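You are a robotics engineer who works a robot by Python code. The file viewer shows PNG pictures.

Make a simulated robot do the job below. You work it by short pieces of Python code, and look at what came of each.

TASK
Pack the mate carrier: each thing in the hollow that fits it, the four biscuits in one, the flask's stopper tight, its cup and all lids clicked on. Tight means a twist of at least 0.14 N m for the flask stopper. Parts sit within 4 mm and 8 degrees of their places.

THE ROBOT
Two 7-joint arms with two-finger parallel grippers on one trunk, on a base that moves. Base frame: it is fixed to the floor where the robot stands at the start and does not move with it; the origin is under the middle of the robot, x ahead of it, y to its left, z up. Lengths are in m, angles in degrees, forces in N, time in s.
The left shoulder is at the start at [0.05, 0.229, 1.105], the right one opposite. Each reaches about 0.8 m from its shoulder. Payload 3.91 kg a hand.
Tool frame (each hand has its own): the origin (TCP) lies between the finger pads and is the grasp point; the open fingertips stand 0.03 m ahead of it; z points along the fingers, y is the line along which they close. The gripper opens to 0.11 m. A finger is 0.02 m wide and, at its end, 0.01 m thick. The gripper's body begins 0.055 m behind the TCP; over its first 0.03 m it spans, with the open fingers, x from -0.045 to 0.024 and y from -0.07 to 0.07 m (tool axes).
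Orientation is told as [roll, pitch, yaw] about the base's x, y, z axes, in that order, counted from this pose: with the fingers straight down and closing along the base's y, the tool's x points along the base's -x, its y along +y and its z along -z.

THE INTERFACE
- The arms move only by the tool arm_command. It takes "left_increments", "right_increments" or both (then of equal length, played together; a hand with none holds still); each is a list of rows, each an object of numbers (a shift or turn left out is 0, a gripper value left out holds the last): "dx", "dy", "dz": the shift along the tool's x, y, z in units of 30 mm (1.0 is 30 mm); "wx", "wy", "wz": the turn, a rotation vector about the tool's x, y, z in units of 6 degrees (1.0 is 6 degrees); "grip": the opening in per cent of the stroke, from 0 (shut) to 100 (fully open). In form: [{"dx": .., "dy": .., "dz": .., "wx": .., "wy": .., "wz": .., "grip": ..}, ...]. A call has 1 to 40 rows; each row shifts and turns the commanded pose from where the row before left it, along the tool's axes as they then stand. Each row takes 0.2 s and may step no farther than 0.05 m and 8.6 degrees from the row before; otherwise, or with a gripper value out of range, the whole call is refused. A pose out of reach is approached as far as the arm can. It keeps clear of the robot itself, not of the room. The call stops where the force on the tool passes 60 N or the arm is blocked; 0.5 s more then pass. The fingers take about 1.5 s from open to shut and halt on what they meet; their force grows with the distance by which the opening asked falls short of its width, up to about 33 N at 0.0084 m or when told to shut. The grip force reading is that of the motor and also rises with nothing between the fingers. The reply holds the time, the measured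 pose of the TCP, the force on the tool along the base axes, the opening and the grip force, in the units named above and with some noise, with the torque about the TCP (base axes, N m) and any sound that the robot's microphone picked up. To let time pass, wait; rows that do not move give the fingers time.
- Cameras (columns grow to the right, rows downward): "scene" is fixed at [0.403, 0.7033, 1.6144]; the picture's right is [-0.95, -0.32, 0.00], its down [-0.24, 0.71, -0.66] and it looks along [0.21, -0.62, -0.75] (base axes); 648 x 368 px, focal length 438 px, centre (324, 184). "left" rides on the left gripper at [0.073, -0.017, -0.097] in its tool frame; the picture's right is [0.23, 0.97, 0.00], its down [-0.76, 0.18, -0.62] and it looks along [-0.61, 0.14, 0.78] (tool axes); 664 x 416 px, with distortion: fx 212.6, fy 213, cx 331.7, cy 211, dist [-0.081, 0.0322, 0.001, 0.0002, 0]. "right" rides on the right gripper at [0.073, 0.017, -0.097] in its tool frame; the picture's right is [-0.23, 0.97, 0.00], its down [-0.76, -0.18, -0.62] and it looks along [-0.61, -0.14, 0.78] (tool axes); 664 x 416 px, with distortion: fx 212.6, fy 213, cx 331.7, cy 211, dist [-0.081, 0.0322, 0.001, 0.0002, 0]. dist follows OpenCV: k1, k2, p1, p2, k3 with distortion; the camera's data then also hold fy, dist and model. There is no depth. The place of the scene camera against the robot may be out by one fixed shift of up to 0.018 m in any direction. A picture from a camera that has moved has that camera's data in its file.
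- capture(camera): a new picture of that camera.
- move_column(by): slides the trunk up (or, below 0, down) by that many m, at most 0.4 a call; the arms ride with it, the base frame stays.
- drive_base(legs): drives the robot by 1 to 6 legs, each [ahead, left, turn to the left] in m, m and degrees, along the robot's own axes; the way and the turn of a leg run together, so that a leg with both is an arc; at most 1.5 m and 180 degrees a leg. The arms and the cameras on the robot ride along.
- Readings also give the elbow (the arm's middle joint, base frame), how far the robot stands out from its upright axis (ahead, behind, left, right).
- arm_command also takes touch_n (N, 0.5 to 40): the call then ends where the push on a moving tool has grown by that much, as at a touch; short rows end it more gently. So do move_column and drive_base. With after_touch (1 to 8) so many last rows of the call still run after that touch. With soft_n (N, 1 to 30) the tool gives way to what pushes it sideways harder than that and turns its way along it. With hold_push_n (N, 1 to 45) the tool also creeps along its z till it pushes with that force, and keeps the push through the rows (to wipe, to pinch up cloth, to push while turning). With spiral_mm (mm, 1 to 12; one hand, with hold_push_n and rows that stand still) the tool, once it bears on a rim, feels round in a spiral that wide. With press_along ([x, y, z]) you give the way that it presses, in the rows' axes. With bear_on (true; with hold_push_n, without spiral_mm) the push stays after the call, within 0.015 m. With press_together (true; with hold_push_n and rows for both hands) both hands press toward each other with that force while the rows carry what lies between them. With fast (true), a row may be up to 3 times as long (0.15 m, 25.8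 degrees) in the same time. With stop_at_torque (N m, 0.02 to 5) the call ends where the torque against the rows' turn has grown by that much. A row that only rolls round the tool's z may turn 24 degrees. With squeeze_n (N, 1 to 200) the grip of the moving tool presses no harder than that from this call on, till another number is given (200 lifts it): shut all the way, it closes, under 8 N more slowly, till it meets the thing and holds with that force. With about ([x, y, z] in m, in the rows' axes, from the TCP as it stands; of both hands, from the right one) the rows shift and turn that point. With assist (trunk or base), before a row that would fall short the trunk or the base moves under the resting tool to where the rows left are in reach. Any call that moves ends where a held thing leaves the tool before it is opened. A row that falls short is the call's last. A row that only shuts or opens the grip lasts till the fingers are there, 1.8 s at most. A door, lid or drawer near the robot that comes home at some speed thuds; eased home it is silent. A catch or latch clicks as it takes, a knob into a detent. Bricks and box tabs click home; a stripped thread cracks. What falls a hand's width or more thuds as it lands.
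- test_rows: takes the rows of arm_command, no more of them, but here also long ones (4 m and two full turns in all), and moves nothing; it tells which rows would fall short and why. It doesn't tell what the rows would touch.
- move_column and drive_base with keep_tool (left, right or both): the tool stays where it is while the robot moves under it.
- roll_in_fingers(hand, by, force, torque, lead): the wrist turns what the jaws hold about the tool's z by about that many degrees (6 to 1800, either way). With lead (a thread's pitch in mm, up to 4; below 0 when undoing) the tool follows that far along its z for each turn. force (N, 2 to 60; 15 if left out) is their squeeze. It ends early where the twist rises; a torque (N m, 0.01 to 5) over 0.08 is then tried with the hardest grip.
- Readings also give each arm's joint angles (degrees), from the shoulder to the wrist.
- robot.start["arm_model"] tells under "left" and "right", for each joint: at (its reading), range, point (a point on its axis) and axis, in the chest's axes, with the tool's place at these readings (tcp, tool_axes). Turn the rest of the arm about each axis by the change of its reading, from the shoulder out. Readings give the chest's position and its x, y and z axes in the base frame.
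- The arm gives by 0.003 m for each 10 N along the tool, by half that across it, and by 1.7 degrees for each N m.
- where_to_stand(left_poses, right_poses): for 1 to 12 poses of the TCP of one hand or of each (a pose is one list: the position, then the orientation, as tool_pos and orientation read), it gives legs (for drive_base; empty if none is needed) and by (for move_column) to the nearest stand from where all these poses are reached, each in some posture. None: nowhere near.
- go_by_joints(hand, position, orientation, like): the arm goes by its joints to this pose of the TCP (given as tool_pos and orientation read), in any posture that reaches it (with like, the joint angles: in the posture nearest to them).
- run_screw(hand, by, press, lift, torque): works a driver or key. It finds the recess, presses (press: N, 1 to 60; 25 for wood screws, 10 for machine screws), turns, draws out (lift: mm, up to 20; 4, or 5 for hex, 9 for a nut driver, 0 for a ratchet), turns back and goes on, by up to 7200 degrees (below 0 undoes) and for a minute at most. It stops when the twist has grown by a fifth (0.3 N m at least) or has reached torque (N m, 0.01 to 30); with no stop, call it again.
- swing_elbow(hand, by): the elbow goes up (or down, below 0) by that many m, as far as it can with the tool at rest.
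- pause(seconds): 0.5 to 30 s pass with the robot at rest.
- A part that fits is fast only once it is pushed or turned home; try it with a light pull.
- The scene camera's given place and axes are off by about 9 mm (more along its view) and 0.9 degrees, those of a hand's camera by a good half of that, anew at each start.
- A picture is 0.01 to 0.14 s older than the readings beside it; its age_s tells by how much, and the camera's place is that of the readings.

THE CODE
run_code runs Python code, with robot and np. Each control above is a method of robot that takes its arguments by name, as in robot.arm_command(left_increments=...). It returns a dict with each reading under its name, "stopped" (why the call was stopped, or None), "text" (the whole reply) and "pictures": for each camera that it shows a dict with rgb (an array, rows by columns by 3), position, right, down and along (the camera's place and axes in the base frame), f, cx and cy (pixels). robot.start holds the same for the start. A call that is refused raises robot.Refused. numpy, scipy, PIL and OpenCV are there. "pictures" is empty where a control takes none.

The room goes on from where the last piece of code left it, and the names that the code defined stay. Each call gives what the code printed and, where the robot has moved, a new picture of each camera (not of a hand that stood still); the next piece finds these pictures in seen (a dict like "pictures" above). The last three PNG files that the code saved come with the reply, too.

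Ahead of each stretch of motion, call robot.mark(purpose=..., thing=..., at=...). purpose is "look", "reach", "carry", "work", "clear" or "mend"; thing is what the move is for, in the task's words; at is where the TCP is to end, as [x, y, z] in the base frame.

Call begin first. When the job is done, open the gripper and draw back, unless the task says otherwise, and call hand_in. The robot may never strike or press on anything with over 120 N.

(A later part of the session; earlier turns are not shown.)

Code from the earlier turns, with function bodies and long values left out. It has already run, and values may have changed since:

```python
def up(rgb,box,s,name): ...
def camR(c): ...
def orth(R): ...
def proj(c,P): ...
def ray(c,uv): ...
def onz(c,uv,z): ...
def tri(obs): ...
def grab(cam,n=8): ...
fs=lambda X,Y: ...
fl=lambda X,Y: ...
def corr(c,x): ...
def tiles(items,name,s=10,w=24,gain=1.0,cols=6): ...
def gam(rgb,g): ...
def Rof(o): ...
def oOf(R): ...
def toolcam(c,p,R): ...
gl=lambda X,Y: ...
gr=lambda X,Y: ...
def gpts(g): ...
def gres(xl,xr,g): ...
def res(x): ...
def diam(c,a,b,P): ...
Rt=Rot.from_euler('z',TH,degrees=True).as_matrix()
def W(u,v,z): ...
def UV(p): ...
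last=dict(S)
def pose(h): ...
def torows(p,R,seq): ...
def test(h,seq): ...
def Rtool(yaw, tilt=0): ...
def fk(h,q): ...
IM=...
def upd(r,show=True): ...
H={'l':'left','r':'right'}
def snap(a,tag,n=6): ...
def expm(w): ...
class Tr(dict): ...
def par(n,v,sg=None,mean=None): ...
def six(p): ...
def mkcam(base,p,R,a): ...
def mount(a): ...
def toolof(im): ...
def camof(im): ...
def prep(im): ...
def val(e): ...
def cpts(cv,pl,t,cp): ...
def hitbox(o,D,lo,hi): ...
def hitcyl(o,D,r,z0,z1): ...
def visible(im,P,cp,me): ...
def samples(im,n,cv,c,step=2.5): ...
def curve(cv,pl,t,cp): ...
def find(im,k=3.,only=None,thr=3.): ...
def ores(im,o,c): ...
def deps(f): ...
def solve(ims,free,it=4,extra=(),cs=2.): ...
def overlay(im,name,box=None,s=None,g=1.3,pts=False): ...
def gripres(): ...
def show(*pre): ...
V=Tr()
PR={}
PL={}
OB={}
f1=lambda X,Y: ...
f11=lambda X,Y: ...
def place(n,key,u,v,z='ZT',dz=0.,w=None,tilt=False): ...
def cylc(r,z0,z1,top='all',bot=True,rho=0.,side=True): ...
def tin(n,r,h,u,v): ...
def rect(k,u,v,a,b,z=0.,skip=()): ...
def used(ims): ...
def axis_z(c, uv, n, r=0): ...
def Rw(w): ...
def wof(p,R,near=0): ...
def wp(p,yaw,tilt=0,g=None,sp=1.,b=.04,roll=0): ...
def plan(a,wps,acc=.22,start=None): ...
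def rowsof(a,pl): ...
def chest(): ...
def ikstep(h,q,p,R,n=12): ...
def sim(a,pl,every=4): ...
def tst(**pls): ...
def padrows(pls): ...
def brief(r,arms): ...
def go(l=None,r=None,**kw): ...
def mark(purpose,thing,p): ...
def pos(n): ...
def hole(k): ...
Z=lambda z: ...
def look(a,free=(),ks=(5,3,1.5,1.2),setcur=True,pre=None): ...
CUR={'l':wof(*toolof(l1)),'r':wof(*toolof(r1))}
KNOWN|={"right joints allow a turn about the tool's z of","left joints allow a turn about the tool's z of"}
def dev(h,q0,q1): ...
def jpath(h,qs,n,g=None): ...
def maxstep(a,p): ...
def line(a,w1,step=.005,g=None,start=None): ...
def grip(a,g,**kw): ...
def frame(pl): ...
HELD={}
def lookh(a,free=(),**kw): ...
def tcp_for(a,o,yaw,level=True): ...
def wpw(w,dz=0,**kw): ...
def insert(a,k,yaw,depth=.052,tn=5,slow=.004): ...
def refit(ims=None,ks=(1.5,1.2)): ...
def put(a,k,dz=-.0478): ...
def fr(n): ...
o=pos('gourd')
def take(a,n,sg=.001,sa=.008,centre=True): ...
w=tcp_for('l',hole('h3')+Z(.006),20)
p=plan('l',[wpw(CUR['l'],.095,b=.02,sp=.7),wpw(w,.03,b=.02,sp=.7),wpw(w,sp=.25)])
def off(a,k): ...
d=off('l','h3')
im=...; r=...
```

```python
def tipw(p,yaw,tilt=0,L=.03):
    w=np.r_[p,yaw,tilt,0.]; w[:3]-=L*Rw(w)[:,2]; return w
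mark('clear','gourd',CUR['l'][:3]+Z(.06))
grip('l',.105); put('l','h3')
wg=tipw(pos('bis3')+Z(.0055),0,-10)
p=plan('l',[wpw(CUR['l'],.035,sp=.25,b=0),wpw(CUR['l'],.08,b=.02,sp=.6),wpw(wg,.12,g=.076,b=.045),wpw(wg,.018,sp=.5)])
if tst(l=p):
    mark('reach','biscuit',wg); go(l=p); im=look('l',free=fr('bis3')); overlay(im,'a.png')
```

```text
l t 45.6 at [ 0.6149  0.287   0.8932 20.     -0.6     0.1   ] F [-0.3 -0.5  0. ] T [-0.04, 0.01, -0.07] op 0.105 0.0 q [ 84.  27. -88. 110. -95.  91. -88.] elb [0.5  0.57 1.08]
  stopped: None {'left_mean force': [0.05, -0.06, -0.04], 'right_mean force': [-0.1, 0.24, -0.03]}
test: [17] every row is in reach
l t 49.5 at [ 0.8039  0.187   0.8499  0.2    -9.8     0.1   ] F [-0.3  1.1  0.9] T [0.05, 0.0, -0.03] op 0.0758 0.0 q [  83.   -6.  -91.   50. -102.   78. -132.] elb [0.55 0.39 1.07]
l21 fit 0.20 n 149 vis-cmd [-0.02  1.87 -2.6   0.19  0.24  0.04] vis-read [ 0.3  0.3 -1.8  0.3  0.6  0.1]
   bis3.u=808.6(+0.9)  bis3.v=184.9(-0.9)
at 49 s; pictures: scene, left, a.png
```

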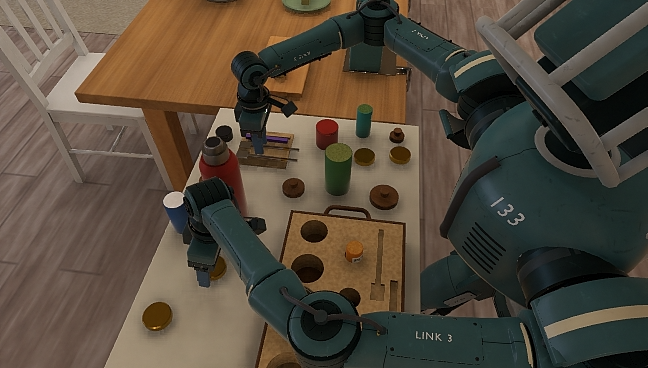

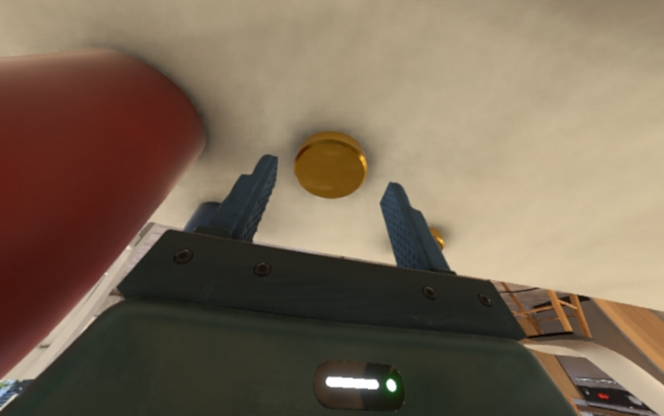

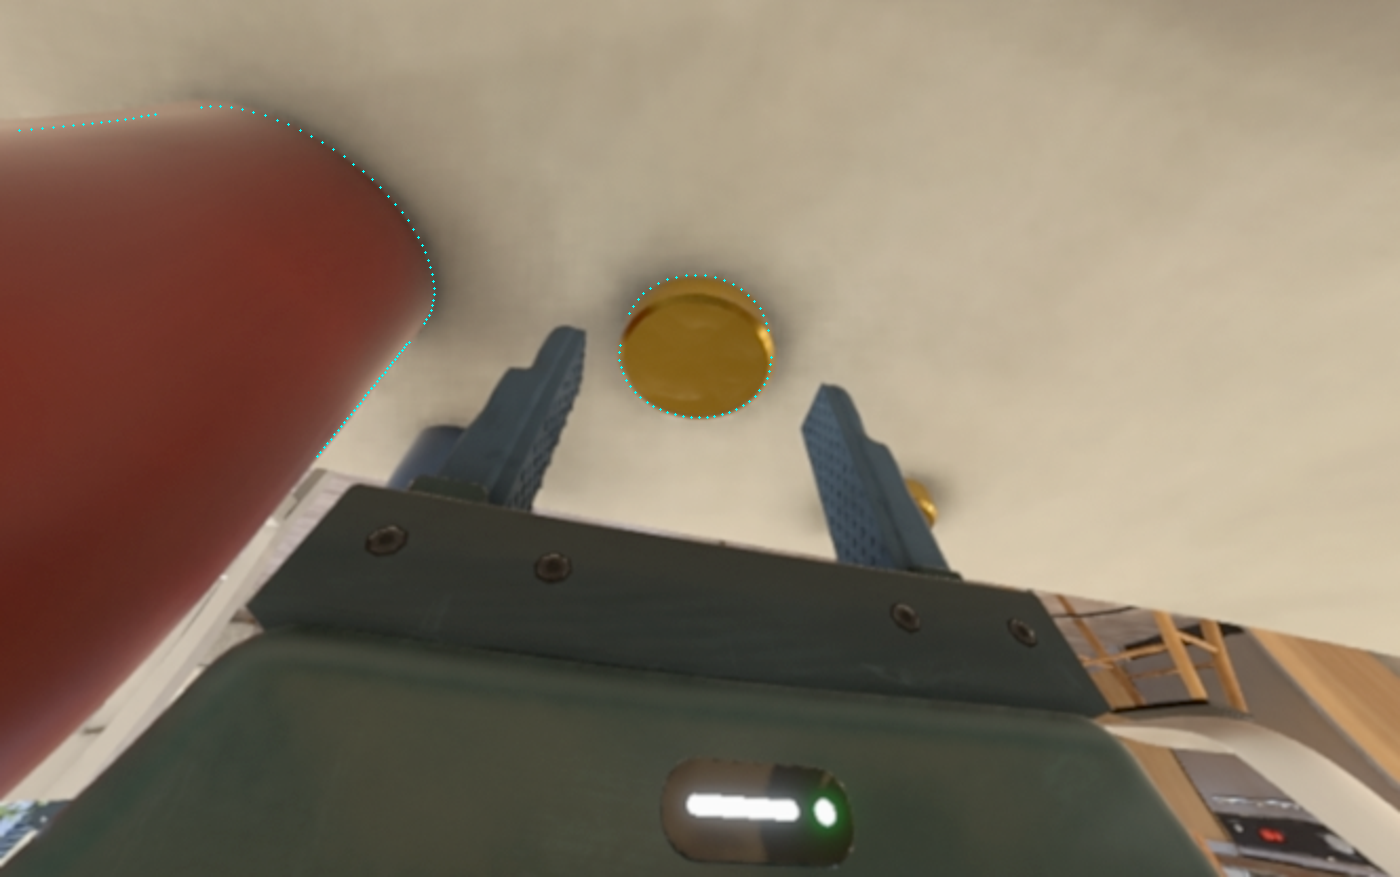

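```python
def grasp(a,n,target,sq,tol=.0025,fix=True):
    r=go(**{a:line(a,target(),.004)},touch_n=4); im=look(a,free=fr(n)); d=target()[:3]-CUR[a][:3]; print('   to go mm',(d*1e3).round(1))
    if r['stopped'] or np.linalg.norm(d)>tol: overlay(im,'a.png'); print('NOT GRIPPED'); return False
    grip(a,0,squeeze_n=sq); take(a,n); im=lookh(a); overlay(im,'a.png',(220,80,460,270)); return True
ok=grasp('l','bis3',lambda:tipw(pos('bis3')+Z(.0052),0,-10),12)
```

```text
l t 50.8 at [  0.8021   0.1848   0.8336   0.     -10.       0.    ] F [ 0.1  0.1 -0.1] T [0.0, 0.02, 0.01] op 0.0758 0.0 q [  81.   -7.  -92.   49. -103.   77. -132.] elb [0.55 0.39 1.06]
l22 fit 0.27 n 137 vis-cmd [-0.19 -0.19 -0.58 -0.08 -0.06 -0.02] vis-read [ 0.   0.7 -1.6 -0.2  0.4  0. ]
   bis3.u=808.5(+0.8)  bis3.v=184.9(-0.9)
   to go mm [0.1 0.2 0.6]
l t 53.1 at [ 0.8021  0.1848  0.8335  0.     -9.9     0.    ] F [-0.1 -0.3 -0.6] T [-0.02, 0.0, 0.02] op 0.0519 9.9 q [  81.   -7.  -92.   49. -103.   77. -132.] elb [0.55 0.39 1.06]
  stopped: None {'left_mean force': [0.05, -0.1, 0.23], 'right_mean force': [-0.01, -0.09, -0.07]}
l23 fit 0.20 n 161 vis-cmd [-0.27  0.28  0.8   0.01 -0.07 -0.07] vis-read [-0.2  1.  -0.7  0.9 -1.9  0.3]
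   bis3H23.u=5.3(+0.0)  bis3H23.v=0.1(+0.1)  bis3H23.z=-34.1(+0.1)  bis3H23.a=-3.0(-3.0)  bis3H23.b=-4.4(-4.4)
   held at [0.8083 0.1852 0.7991] tilt deg [-0.32  0.1 ]
at 53 s; pictures: scene, left, a.png
```

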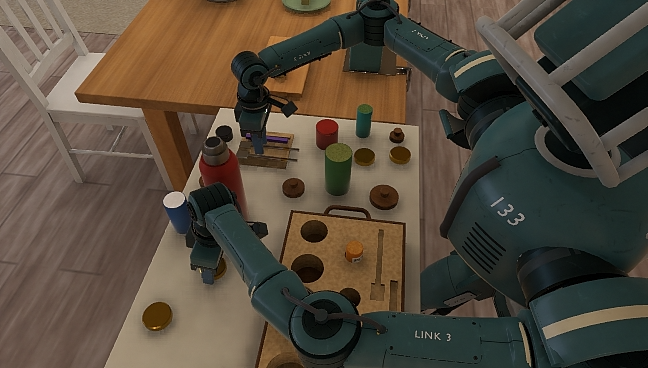

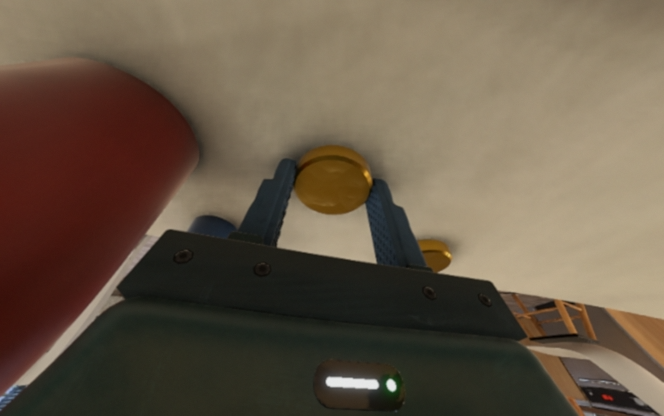

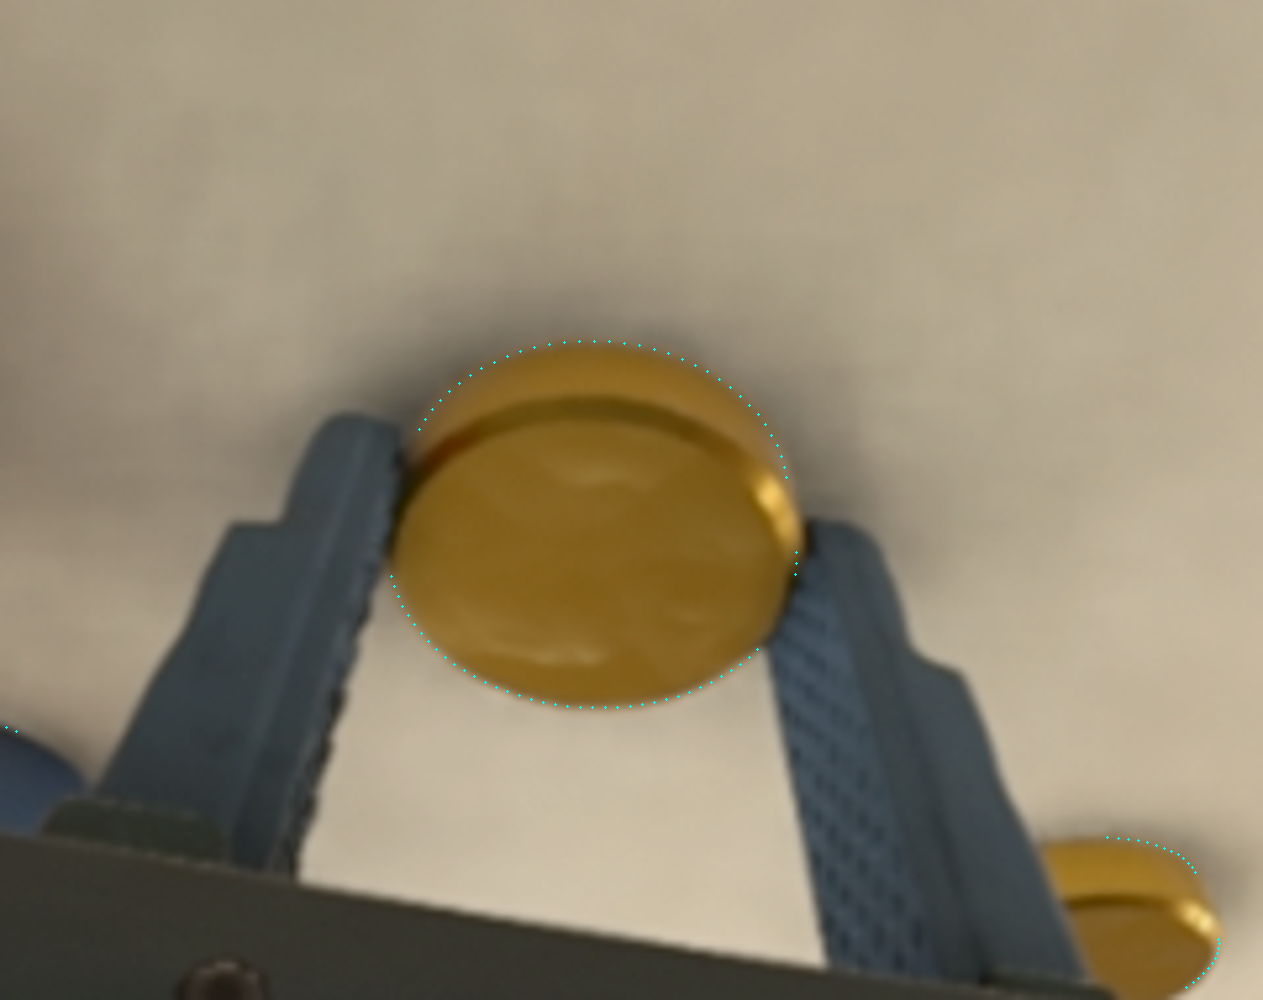

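```python
w=tcp_for('l',hole('h1')+Z(.006),0,level=False)
p=plan('l',[wpw(CUR['l'],.09,b=.035,sp=.6),wp([.71,.18,w[2]+.03],0,-10,b=.04,sp=.7),wpw(w,.025,b=.02,sp=.6),wpw(w,sp=.25)])
if tst(l=p):
    mark('carry','biscuit',w[:3]-Z(.009)); go(l=p); im=lookh('l'); off('l','h1'); overlay(im,'a.png'); overlay(im,'b.png',(240,90,440,250))
```

```text
test: [15] every row is in reach
l t 56.7 at [ 0.6096  0.1045  0.8959  0.     -9.9     0.    ] F [-0.   0.8 -0.5] T [-0.01, 0.03, 0.0] op 0.0519 9.3 q [  87.   -4.  -91.   95. -103.   89.  -90.] elb [0.56 0.4  1.09]
l24 fit 0.22 n 744 vis-cmd [-0.23 -0.2   1.75 -0.08  0.03  0.06] vis-read [-0.9  0.1  0.4 -0.9 -0.6 -0.2]
   bis3H23.u=5.0(-0.3)  bis3H23.v=-0.2(-0.2)  bis3H23.z=-33.9(+0.2)  bis3H23.a=1.0(+1.0)  bis3H23.b=-6.2(-6.2)
   held at [0.6139 0.1041 0.8629] tilt deg [-0.32 -0.  ]
   off mm [-0.58 -0.54  7.88]
at 57 s; pictures: scene, left, a.png, b.png
```

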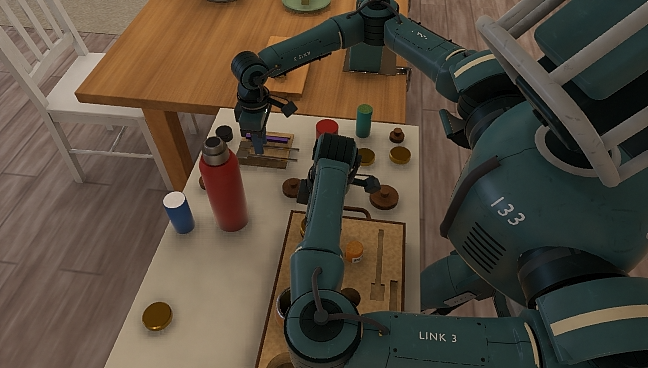

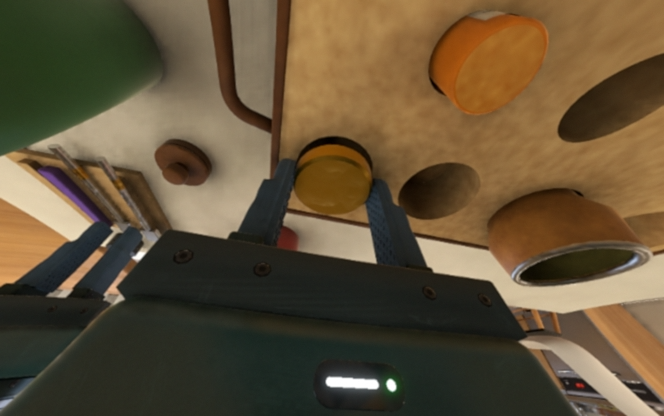

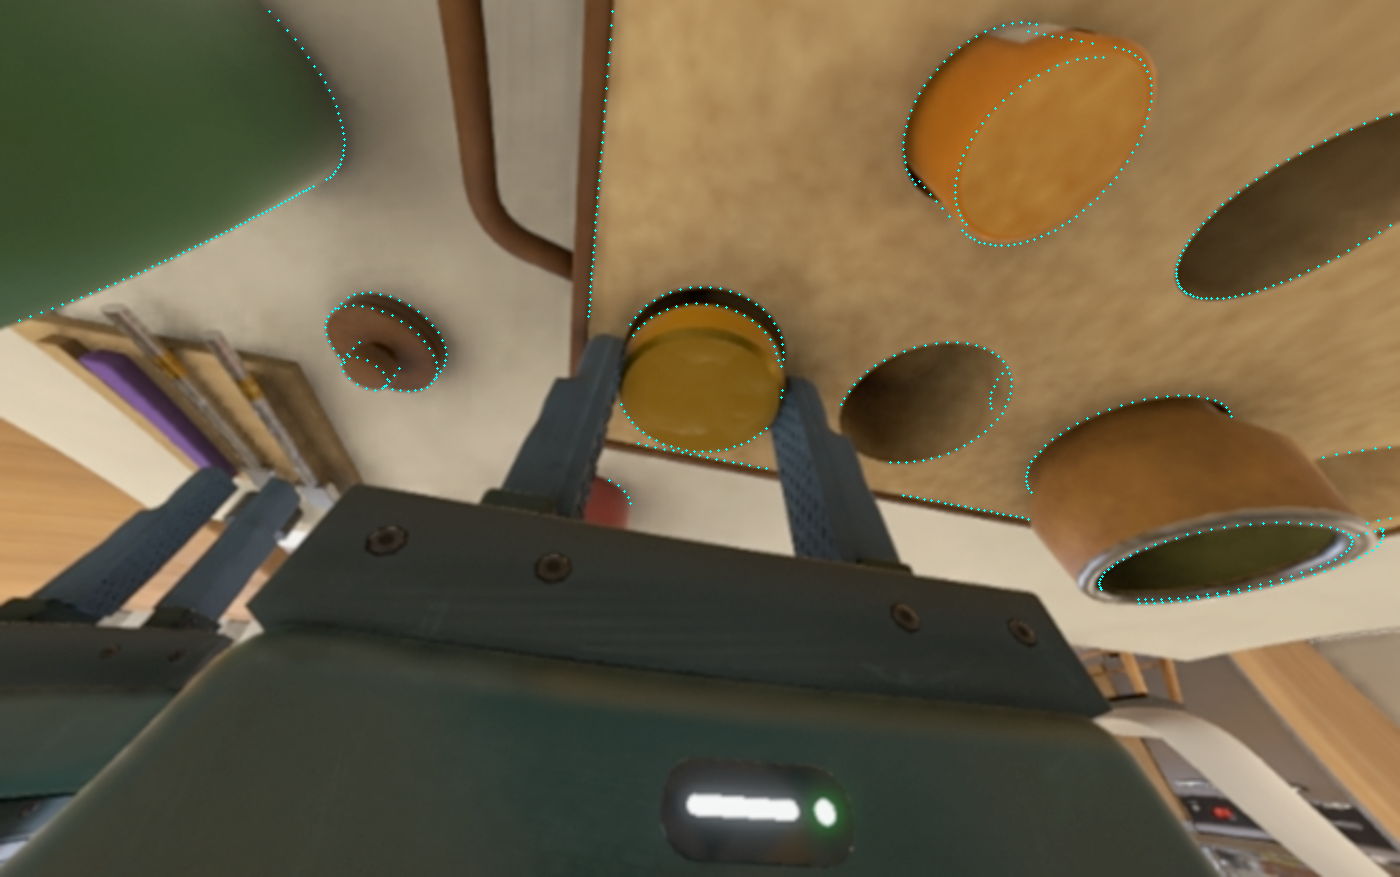

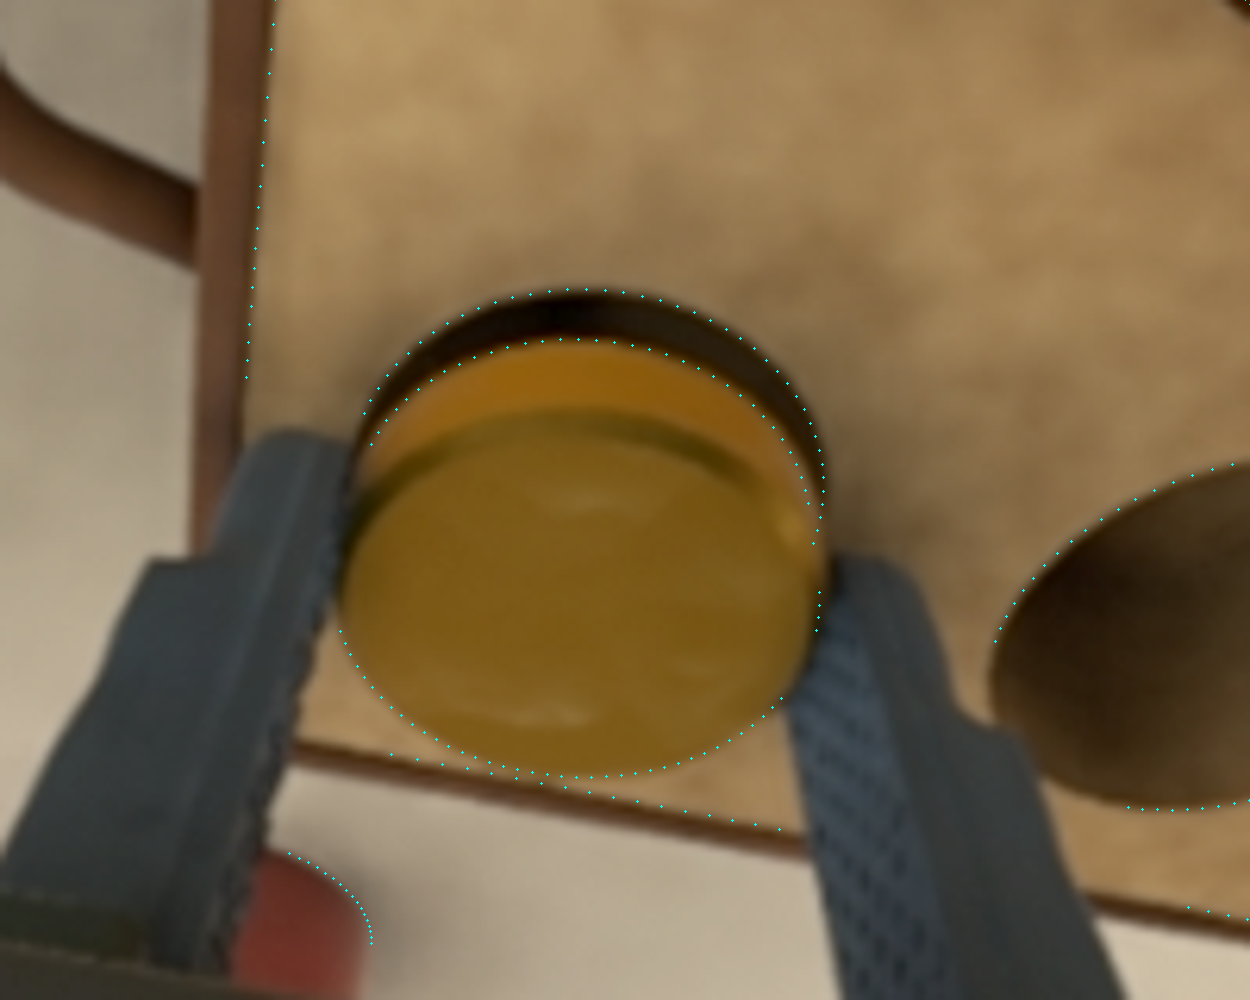

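```python
def dip(a,k,yaw,dz=-.002,g=.062):
    r=go(**{a:line(a,tcp_for(a,hole(k)+Z(dz),yaw,level=False),.0025)},touch_n=2.5); im=lookh(a); d=off(a,k); overlay(im,'a.png',(240,90,440,250))
    if r['stopped'] or np.linalg.norm(d[:2])>.0013 or d[2]>-.0005: print('NOT RELEASED'); return False
    mark('clear','biscuit',CUR[a]); grip(a,g); HELD.pop(a); im=look(a); overlay(im,'b.png',(240,90,440,250)); return True
ok=dip('l','h1',0)
```

```text
l t 58.3 at [ 0.6101  0.1049  0.8889  0.     -9.9     0.    ] F [ 0.8  0.3 -1. ] T [0.01, 0.01, -0.02] op 0.0519 9.7 q [  87.   -4.  -92.   95. -104.   88.  -90.] elb [0.55 0.41 1.09]
  stopped: stopped in row 4 (left hand): the force on the tool changed by as much as was asked; the commanded pose now lies on the row's line, as far along as the tool got {'stopped in row 4 (left hand)': "the force on the tool changed by as much as was asked; the commanded pose now lies on the row's line, as far along as the tool got"}
l25 fit 0.24 n 724 vis-cmd [-0.61  0.09 -0.02 -0.07 -0.11  0.07] vis-read [-0.8  0.9 -0.9 -2.3  0.5 -0.1]
   bis3H23.u=4.1(-1.2)  bis3H23.v=-0.7(-0.7)  bis3H23.z=-33.7(+0.4)  bis3H23.a=18.7(+18.7)  bis3H23.b=-50.7(-50.7)
   held at [0.6135 0.1042 0.8552] tilt deg [-2.86 -0.99]
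   off mm [-0.96 -0.44  0.14]
NOT RELEASED
at 58 s; pictures: scene, left, a.png
```

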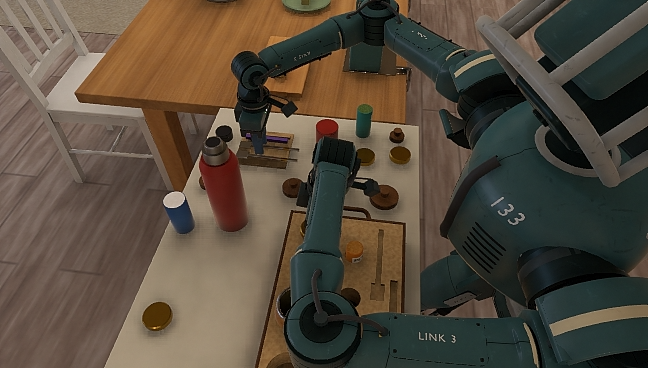

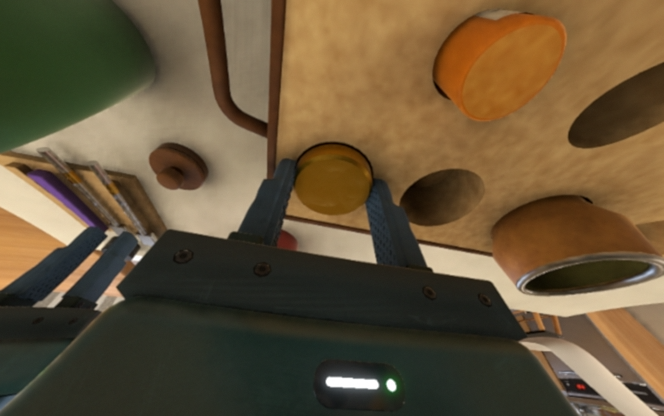

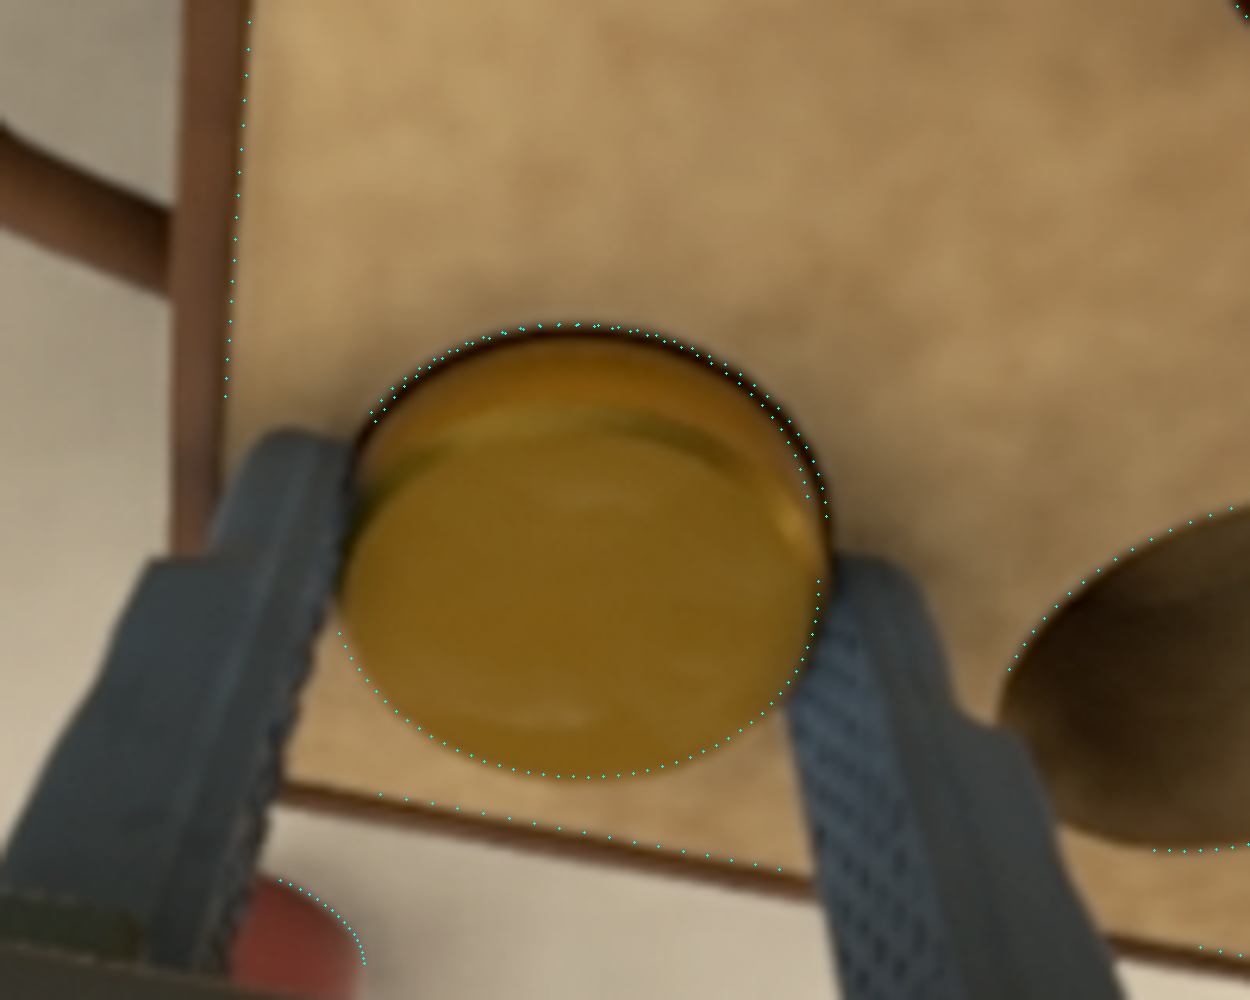

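```python
for k,v in dict(u=.0051,v=-.0001,z=-.034,a=0,b=-.005).items(): V['bis3H23.'+k]=v
def lookh(a,free=(),fit=True,**kw):
    n,pl=HELD[a]
    def pre(im):
        im['pl'][n]=dict(pl,im=im)
        if not fit: im['skip']=[n]
    im=look(a,free=([pl[k] for k in 'uvzabw' if k in pl] if fit else [])+list(free),pre=pre,**kw)
    o,R=frame(im['pl'][n]); print('   held at',o.round(4),'tilt deg',np.degrees(R[:2,2]).round(2)); return im
_find=find
def find(im,k=3.,only=None,thr=3.):
    _find(im,k,only,thr); im['obs']=[o for o in im['obs'] if o[0] not in im.get('skip',())]
def brief(r,arms):
    for a in arms:
        h=H[a]; p,R=pose(h)
        print(a,'t',r.get('clock'),'at',wof(Rt.T@p,Rt.T@R,CUR[a][3]).round(4),'F',(Rt.T@np.array(r.get(h+'_mean force',r[h+'_contact_force']))).round(1),'T',r[h+'_torque'],'op',r[h+'_opening'],r[h+'_grip_force'],'q',np.round(r[h+'_joint angles']),'elb',UV(r[h+'_elbow']).round(2))
    x={k:v for k,v in r.items() if k not in KNOWN and 'mean force' not in k and not k.startswith('stopped in')}
    if r['stopped'] or x: print('  stopped:',r['stopped'],x)
    rest=[l for l in r['text'].split('\n') if l.split(':')[0] not in r]
    if rest: print('  text:',rest)
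refit(); show('h1','bis.','orangeC','gourdC','Z'); off('l','h1')
r=go(l=line('l',tcp_for('l',hole('h1')+Z(-.002),0,level=False),.0008),touch_n=3); im=lookh('l',fit=False); off('l','h1'); overlay(im,'a.png',(270,120,400,230))
```

```text
l shift [ 0.11 -0.01  0.11  0.   -0.01 -0.03]
r shift [ 0.16  0.08 -0.15 -0.01  0.04 -0.07]
refit 0.11556122784599077
h1.u=614.3(0.4)  h1.v=107.0(0.6)  h1.r=27.5(0.0)
bis.r=25.5(0.1)  bis.h=12.5(0.2)  bis.rho=-0.0(0.2)
orangeC.dz=-49.0(0.2)  orangeC.u=530.2(0.4)  orangeC.v=150.9(0.3)
gourdC.dz=-46.4(0.2)  gourdC.u=614.0(0.4)  gourdC.v=281.8(0.5)
ZT=798.5(1.1)  ZC=855.5(1.1)
   off mm [ 0.04 -0.22 -0.51]
l t 58.8 at [  0.6101   0.1049   0.8889   0.     -10.       0.    ] F [-0.9 -0.   2.6] T [0.0, 0.0, 0.05] op 0.0519 9.7 q [  86.   -4.  -92.   95. -104.   88.  -90.] elb [0.55 0.41 1.09]
l26 fit 0.15 n 667 vis-cmd [ 0.06 -0.17  1.49 -0.07  0.02  0.07] vis-read [-0.7  0.9 -0.8 -2.   1.   0. ]
   held at [0.6147 0.1048 0.855 ] tilt deg [-0.27  0.07]
   off mm [ 0.05 -0.22 -0.51]
at 59 s; pictures: scene, a.png
```

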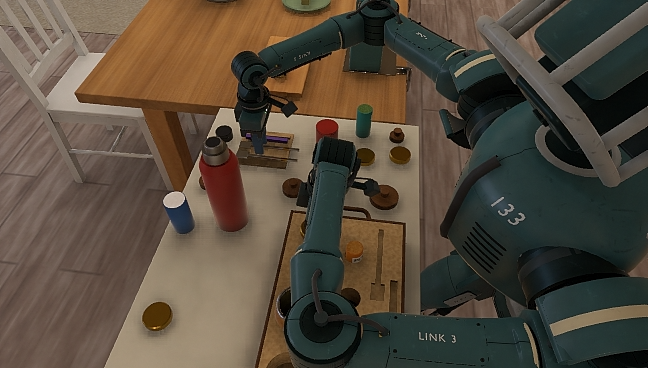

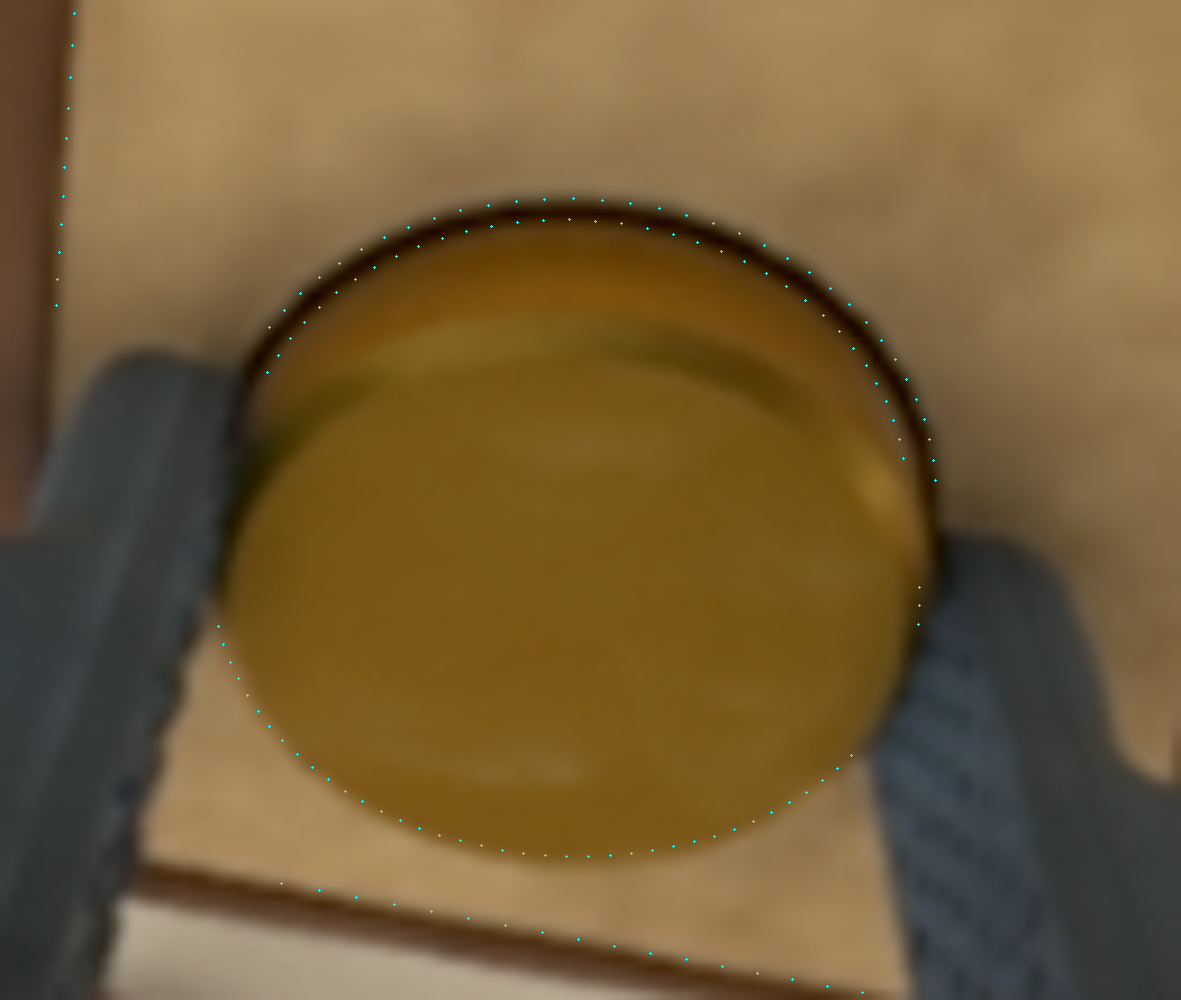

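```python
mark('clear','biscuit',CUR['l']); CUR['l']=IM[-1]['cmd'].copy()
go(l=[(CUR['l']+np.r_[0,0,.001,0,0,0],None),(CUR['l']+np.r_[0,0,.001,0,0,0],.062)]); HELD.pop('l'); im=look('l'); overlay(im,'a.png',(240,90,440,250),g=2)
```

```text
l t 59.5 at [  0.6107   0.1068   0.8898   0.1    -10.       0.    ] F [-0.6  2.1  3.2] T [-0.05, -0.02, -0.03] op 0.0614 0.0 q [  86.   -4.  -92.   95. -104.   88.  -90.] elb [0.55 0.41 1.09]
l27 fit 0.16 n 725 vis-cmd [ 0.07  0.71  0.52 -0.04  0.02  0.06] vis-read [-0.5  0.1 -0.7 -1.1  0.5 -0.8]
at 60 s; pictures: scene, left, a.png
```

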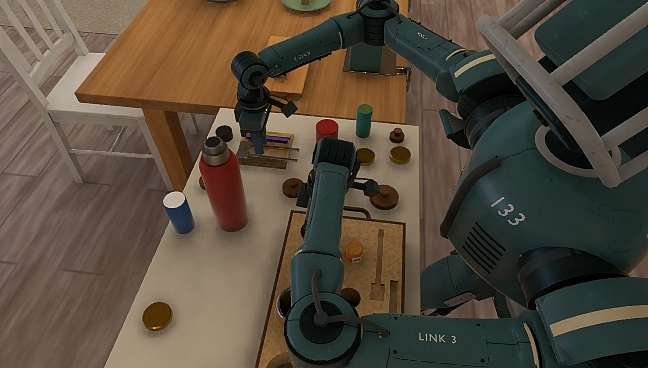

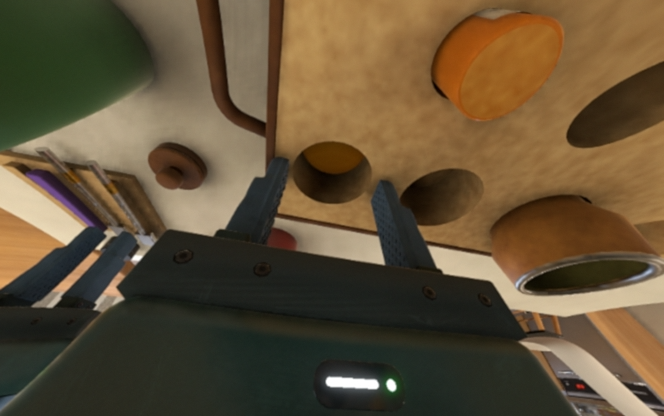

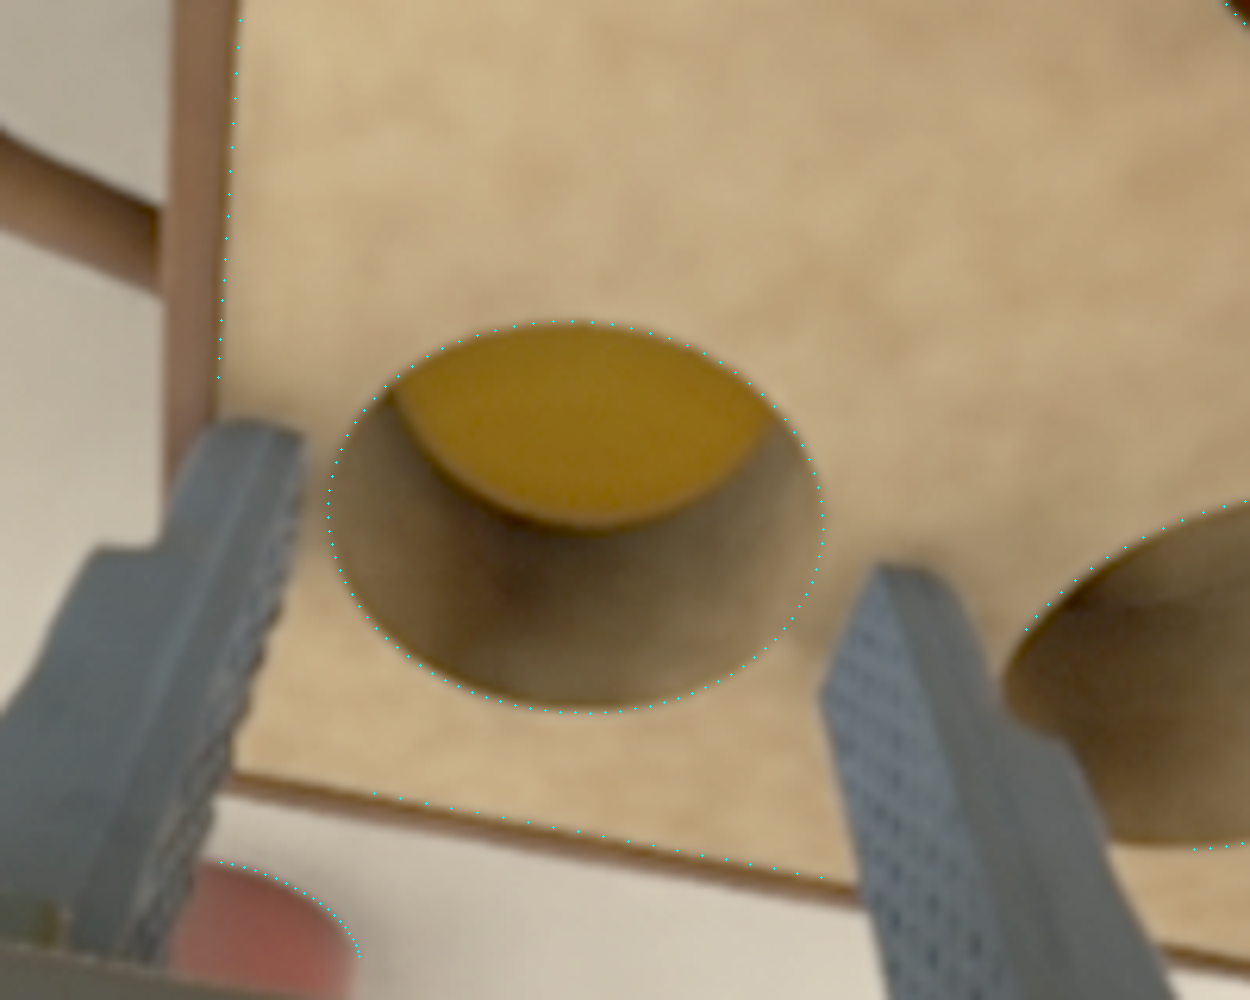

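```python
NB=0
def putbis(n):
    global NB
    h=hole('h1'); key=n+'C'; place(n,key,h[0],h[1],'ZC',par(key+'.dz',-.048+NB*.012,.002)); PR[key+'.u']=(h[0],.001); PR[key+'.v']=(h[1],.001); NB+=1
    im=IM[-1]; im['pl'][n]=PL[n]
    for k in (3,1.5): find(im,k); solve([im],[key+'.u',key+'.v',key+'.dz'])
    show(key)
putbis('bis3')
tg4=lambda:tipw(pos('bis4')+[.002,0,.005],0,-16,.032)
wg=tg4()
p=plan('l',[wpw(CUR['l'],.07,b=.03,sp=.5),wp([.74,.195,.96],0,-12,g=.076,b=.06),wpw(wg,.085,g=.076,b=.04),wpw(wg,.018,sp=.45)])
if tst(l=p):
    mark('reach','biscuit',wg); go(l=p); im=look('l',free=fr('bis4')); overlay(im,'a.png')
```

```text
bis3C.dz=-48.6(0.9)  bis3C.u=614.8(0.8)  bis3C.v=105.0(0.2)
test: [18] every row is in reach
l t 63.6 at [  0.8759   0.2986   0.8511  -0.1    -15.9     -0.1   ] F [-0.5 -0.2 -0.1] T [-0.02, 0.0, 0.0] op 0.0758 0.1 q [  83.   -0.  -90.   38. -103.   71. -150.] elb [0.55 0.43 1.06]
l28 fit 0.14 n 165 vis-cmd [ 0.86 -1.69 -1.28 -0.15  0.03 -0.15] vis-read [-0.3 -0.7 -1.3  0.6 -0.5 -0.1]
   bis4.u=882.1(+2.4)  bis4.v=298.0(-0.8)
at 64 s; pictures: scene, left, a.png
```

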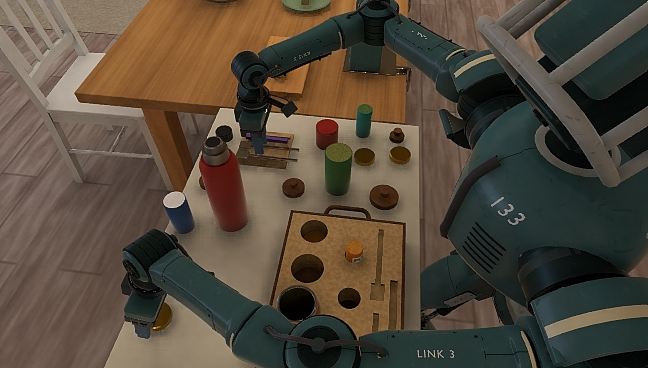

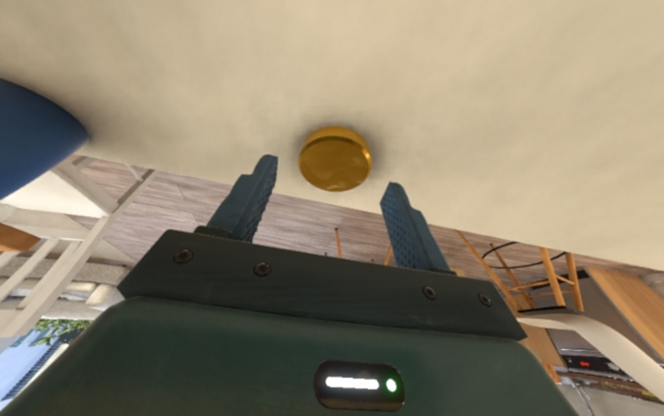

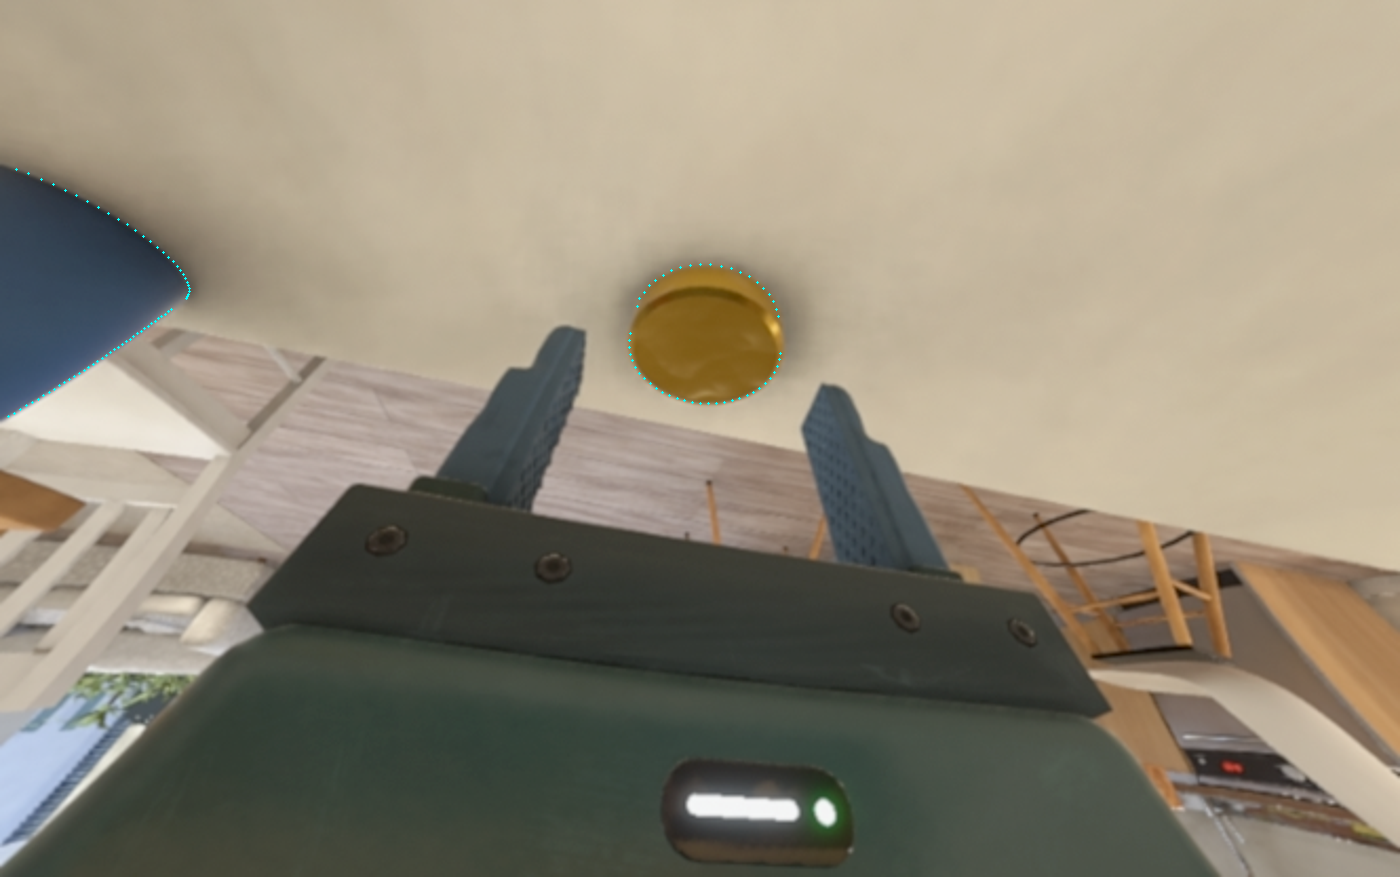

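```python
if grasp('l','bis4',tg4,12):
    w=tcp_for('l',hole('h1')+Z(.005),30,level=False)
    p=plan('l',[wpw(CUR['l'],.08,b=.04,sp=.6),wp([.72,.19,w[2]+.035],18,-16,b=.05,sp=.8),wpw(w,.025,b=.02,sp=.6),wpw(w,sp=.25)])
    if .05<last['left_opening']<.054 and tst(l=p):
        mark('carry','biscuit',w[:3]-Z(.007)); go(l=p); im=lookh('l'); off('l','h1'); overlay(im,'b.png',(240,90,440,250))
```

```text
l t 65.0 at [  0.8751   0.3      0.8366   0.4    -15.8     -0.2   ] F [-1.1  0.   0.6] T [0.0, 0.01, 0.02] op 0.0758 0.1 q [  81.   -1.  -90.   36. -103.   69. -150.] elb [0.55 0.42 1.06]
l29 fit 0.15 n 135 vis-cmd [ 0.69  0.89 -0.58  0.41  0.17 -0.16] vis-read [ 0.7 -1.3 -2.  -0.5 -0.1  0.2]
   bis4.u=882.4(+2.7)  bis4.v=297.7(-1.1)
   to go mm [-0.4 -1.2  0.6]
l t 67.3 at [  0.8752   0.2998   0.8367   0.5    -15.8     -0.2   ] F [-0.1  0.1 -0.2] T [0.02, 0.0, -0.01] op 0.0516 9.6 q [  81.   -1.  -90.   36. -103.   69. -150.] elb [0.55 0.42 1.06]
l30 fit 0.12 n 122 vis-cmd [-1.    0.96  1.21  0.02 -0.02 -0.05] vis-read [-0.4 -0.1 -0.8  0.4 -0.3 -0. ]
   bis4H30.u=6.1(-0.3)  bis4H30.v=0.3(+0.1)  bis4H30.z=-35.2(-0.0)  bis4H30.a=2.7(+2.7)  bis4H30.b=-0.6(-0.6)
   held at [0.8811 0.3002 0.7997] tilt deg [-0.05 -0.2 ]
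test: [18] every row is in reach
l t 71.3 at [  0.6081   0.1018   0.8957  29.8    -15.9      0.1   ] F [ 0.1 -1.1 -0.7] T [-0.01, -0.01, 0.03] op 0.0516 9.8 q [  87.   -9.  -92.   93. -107.   97.  -58.] elb [0.55 0.38 1.09]
l31 fit 0.16 n 1048 vis-cmd [-1.45 -0.81 -0.91 -0.15 -0.03  0.2 ] vis-read [-0.3 -0.5 -0.6  0.3  2.   0.6]
   bis4H30.u=5.7(-0.6)  bis4H30.v=0.2(+0.0)  bis4H30.z=-35.0(+0.2)  bis4H30.a=1.8(+1.8)  bis4H30.b=-4.9(-4.9)
   held at [0.613  0.1039 0.8598] tilt deg [-0.32 -0.08]
   off mm [-1.6  -1.15  4.27]
at 71 s; pictures: scene, left, a.png, b.png
```

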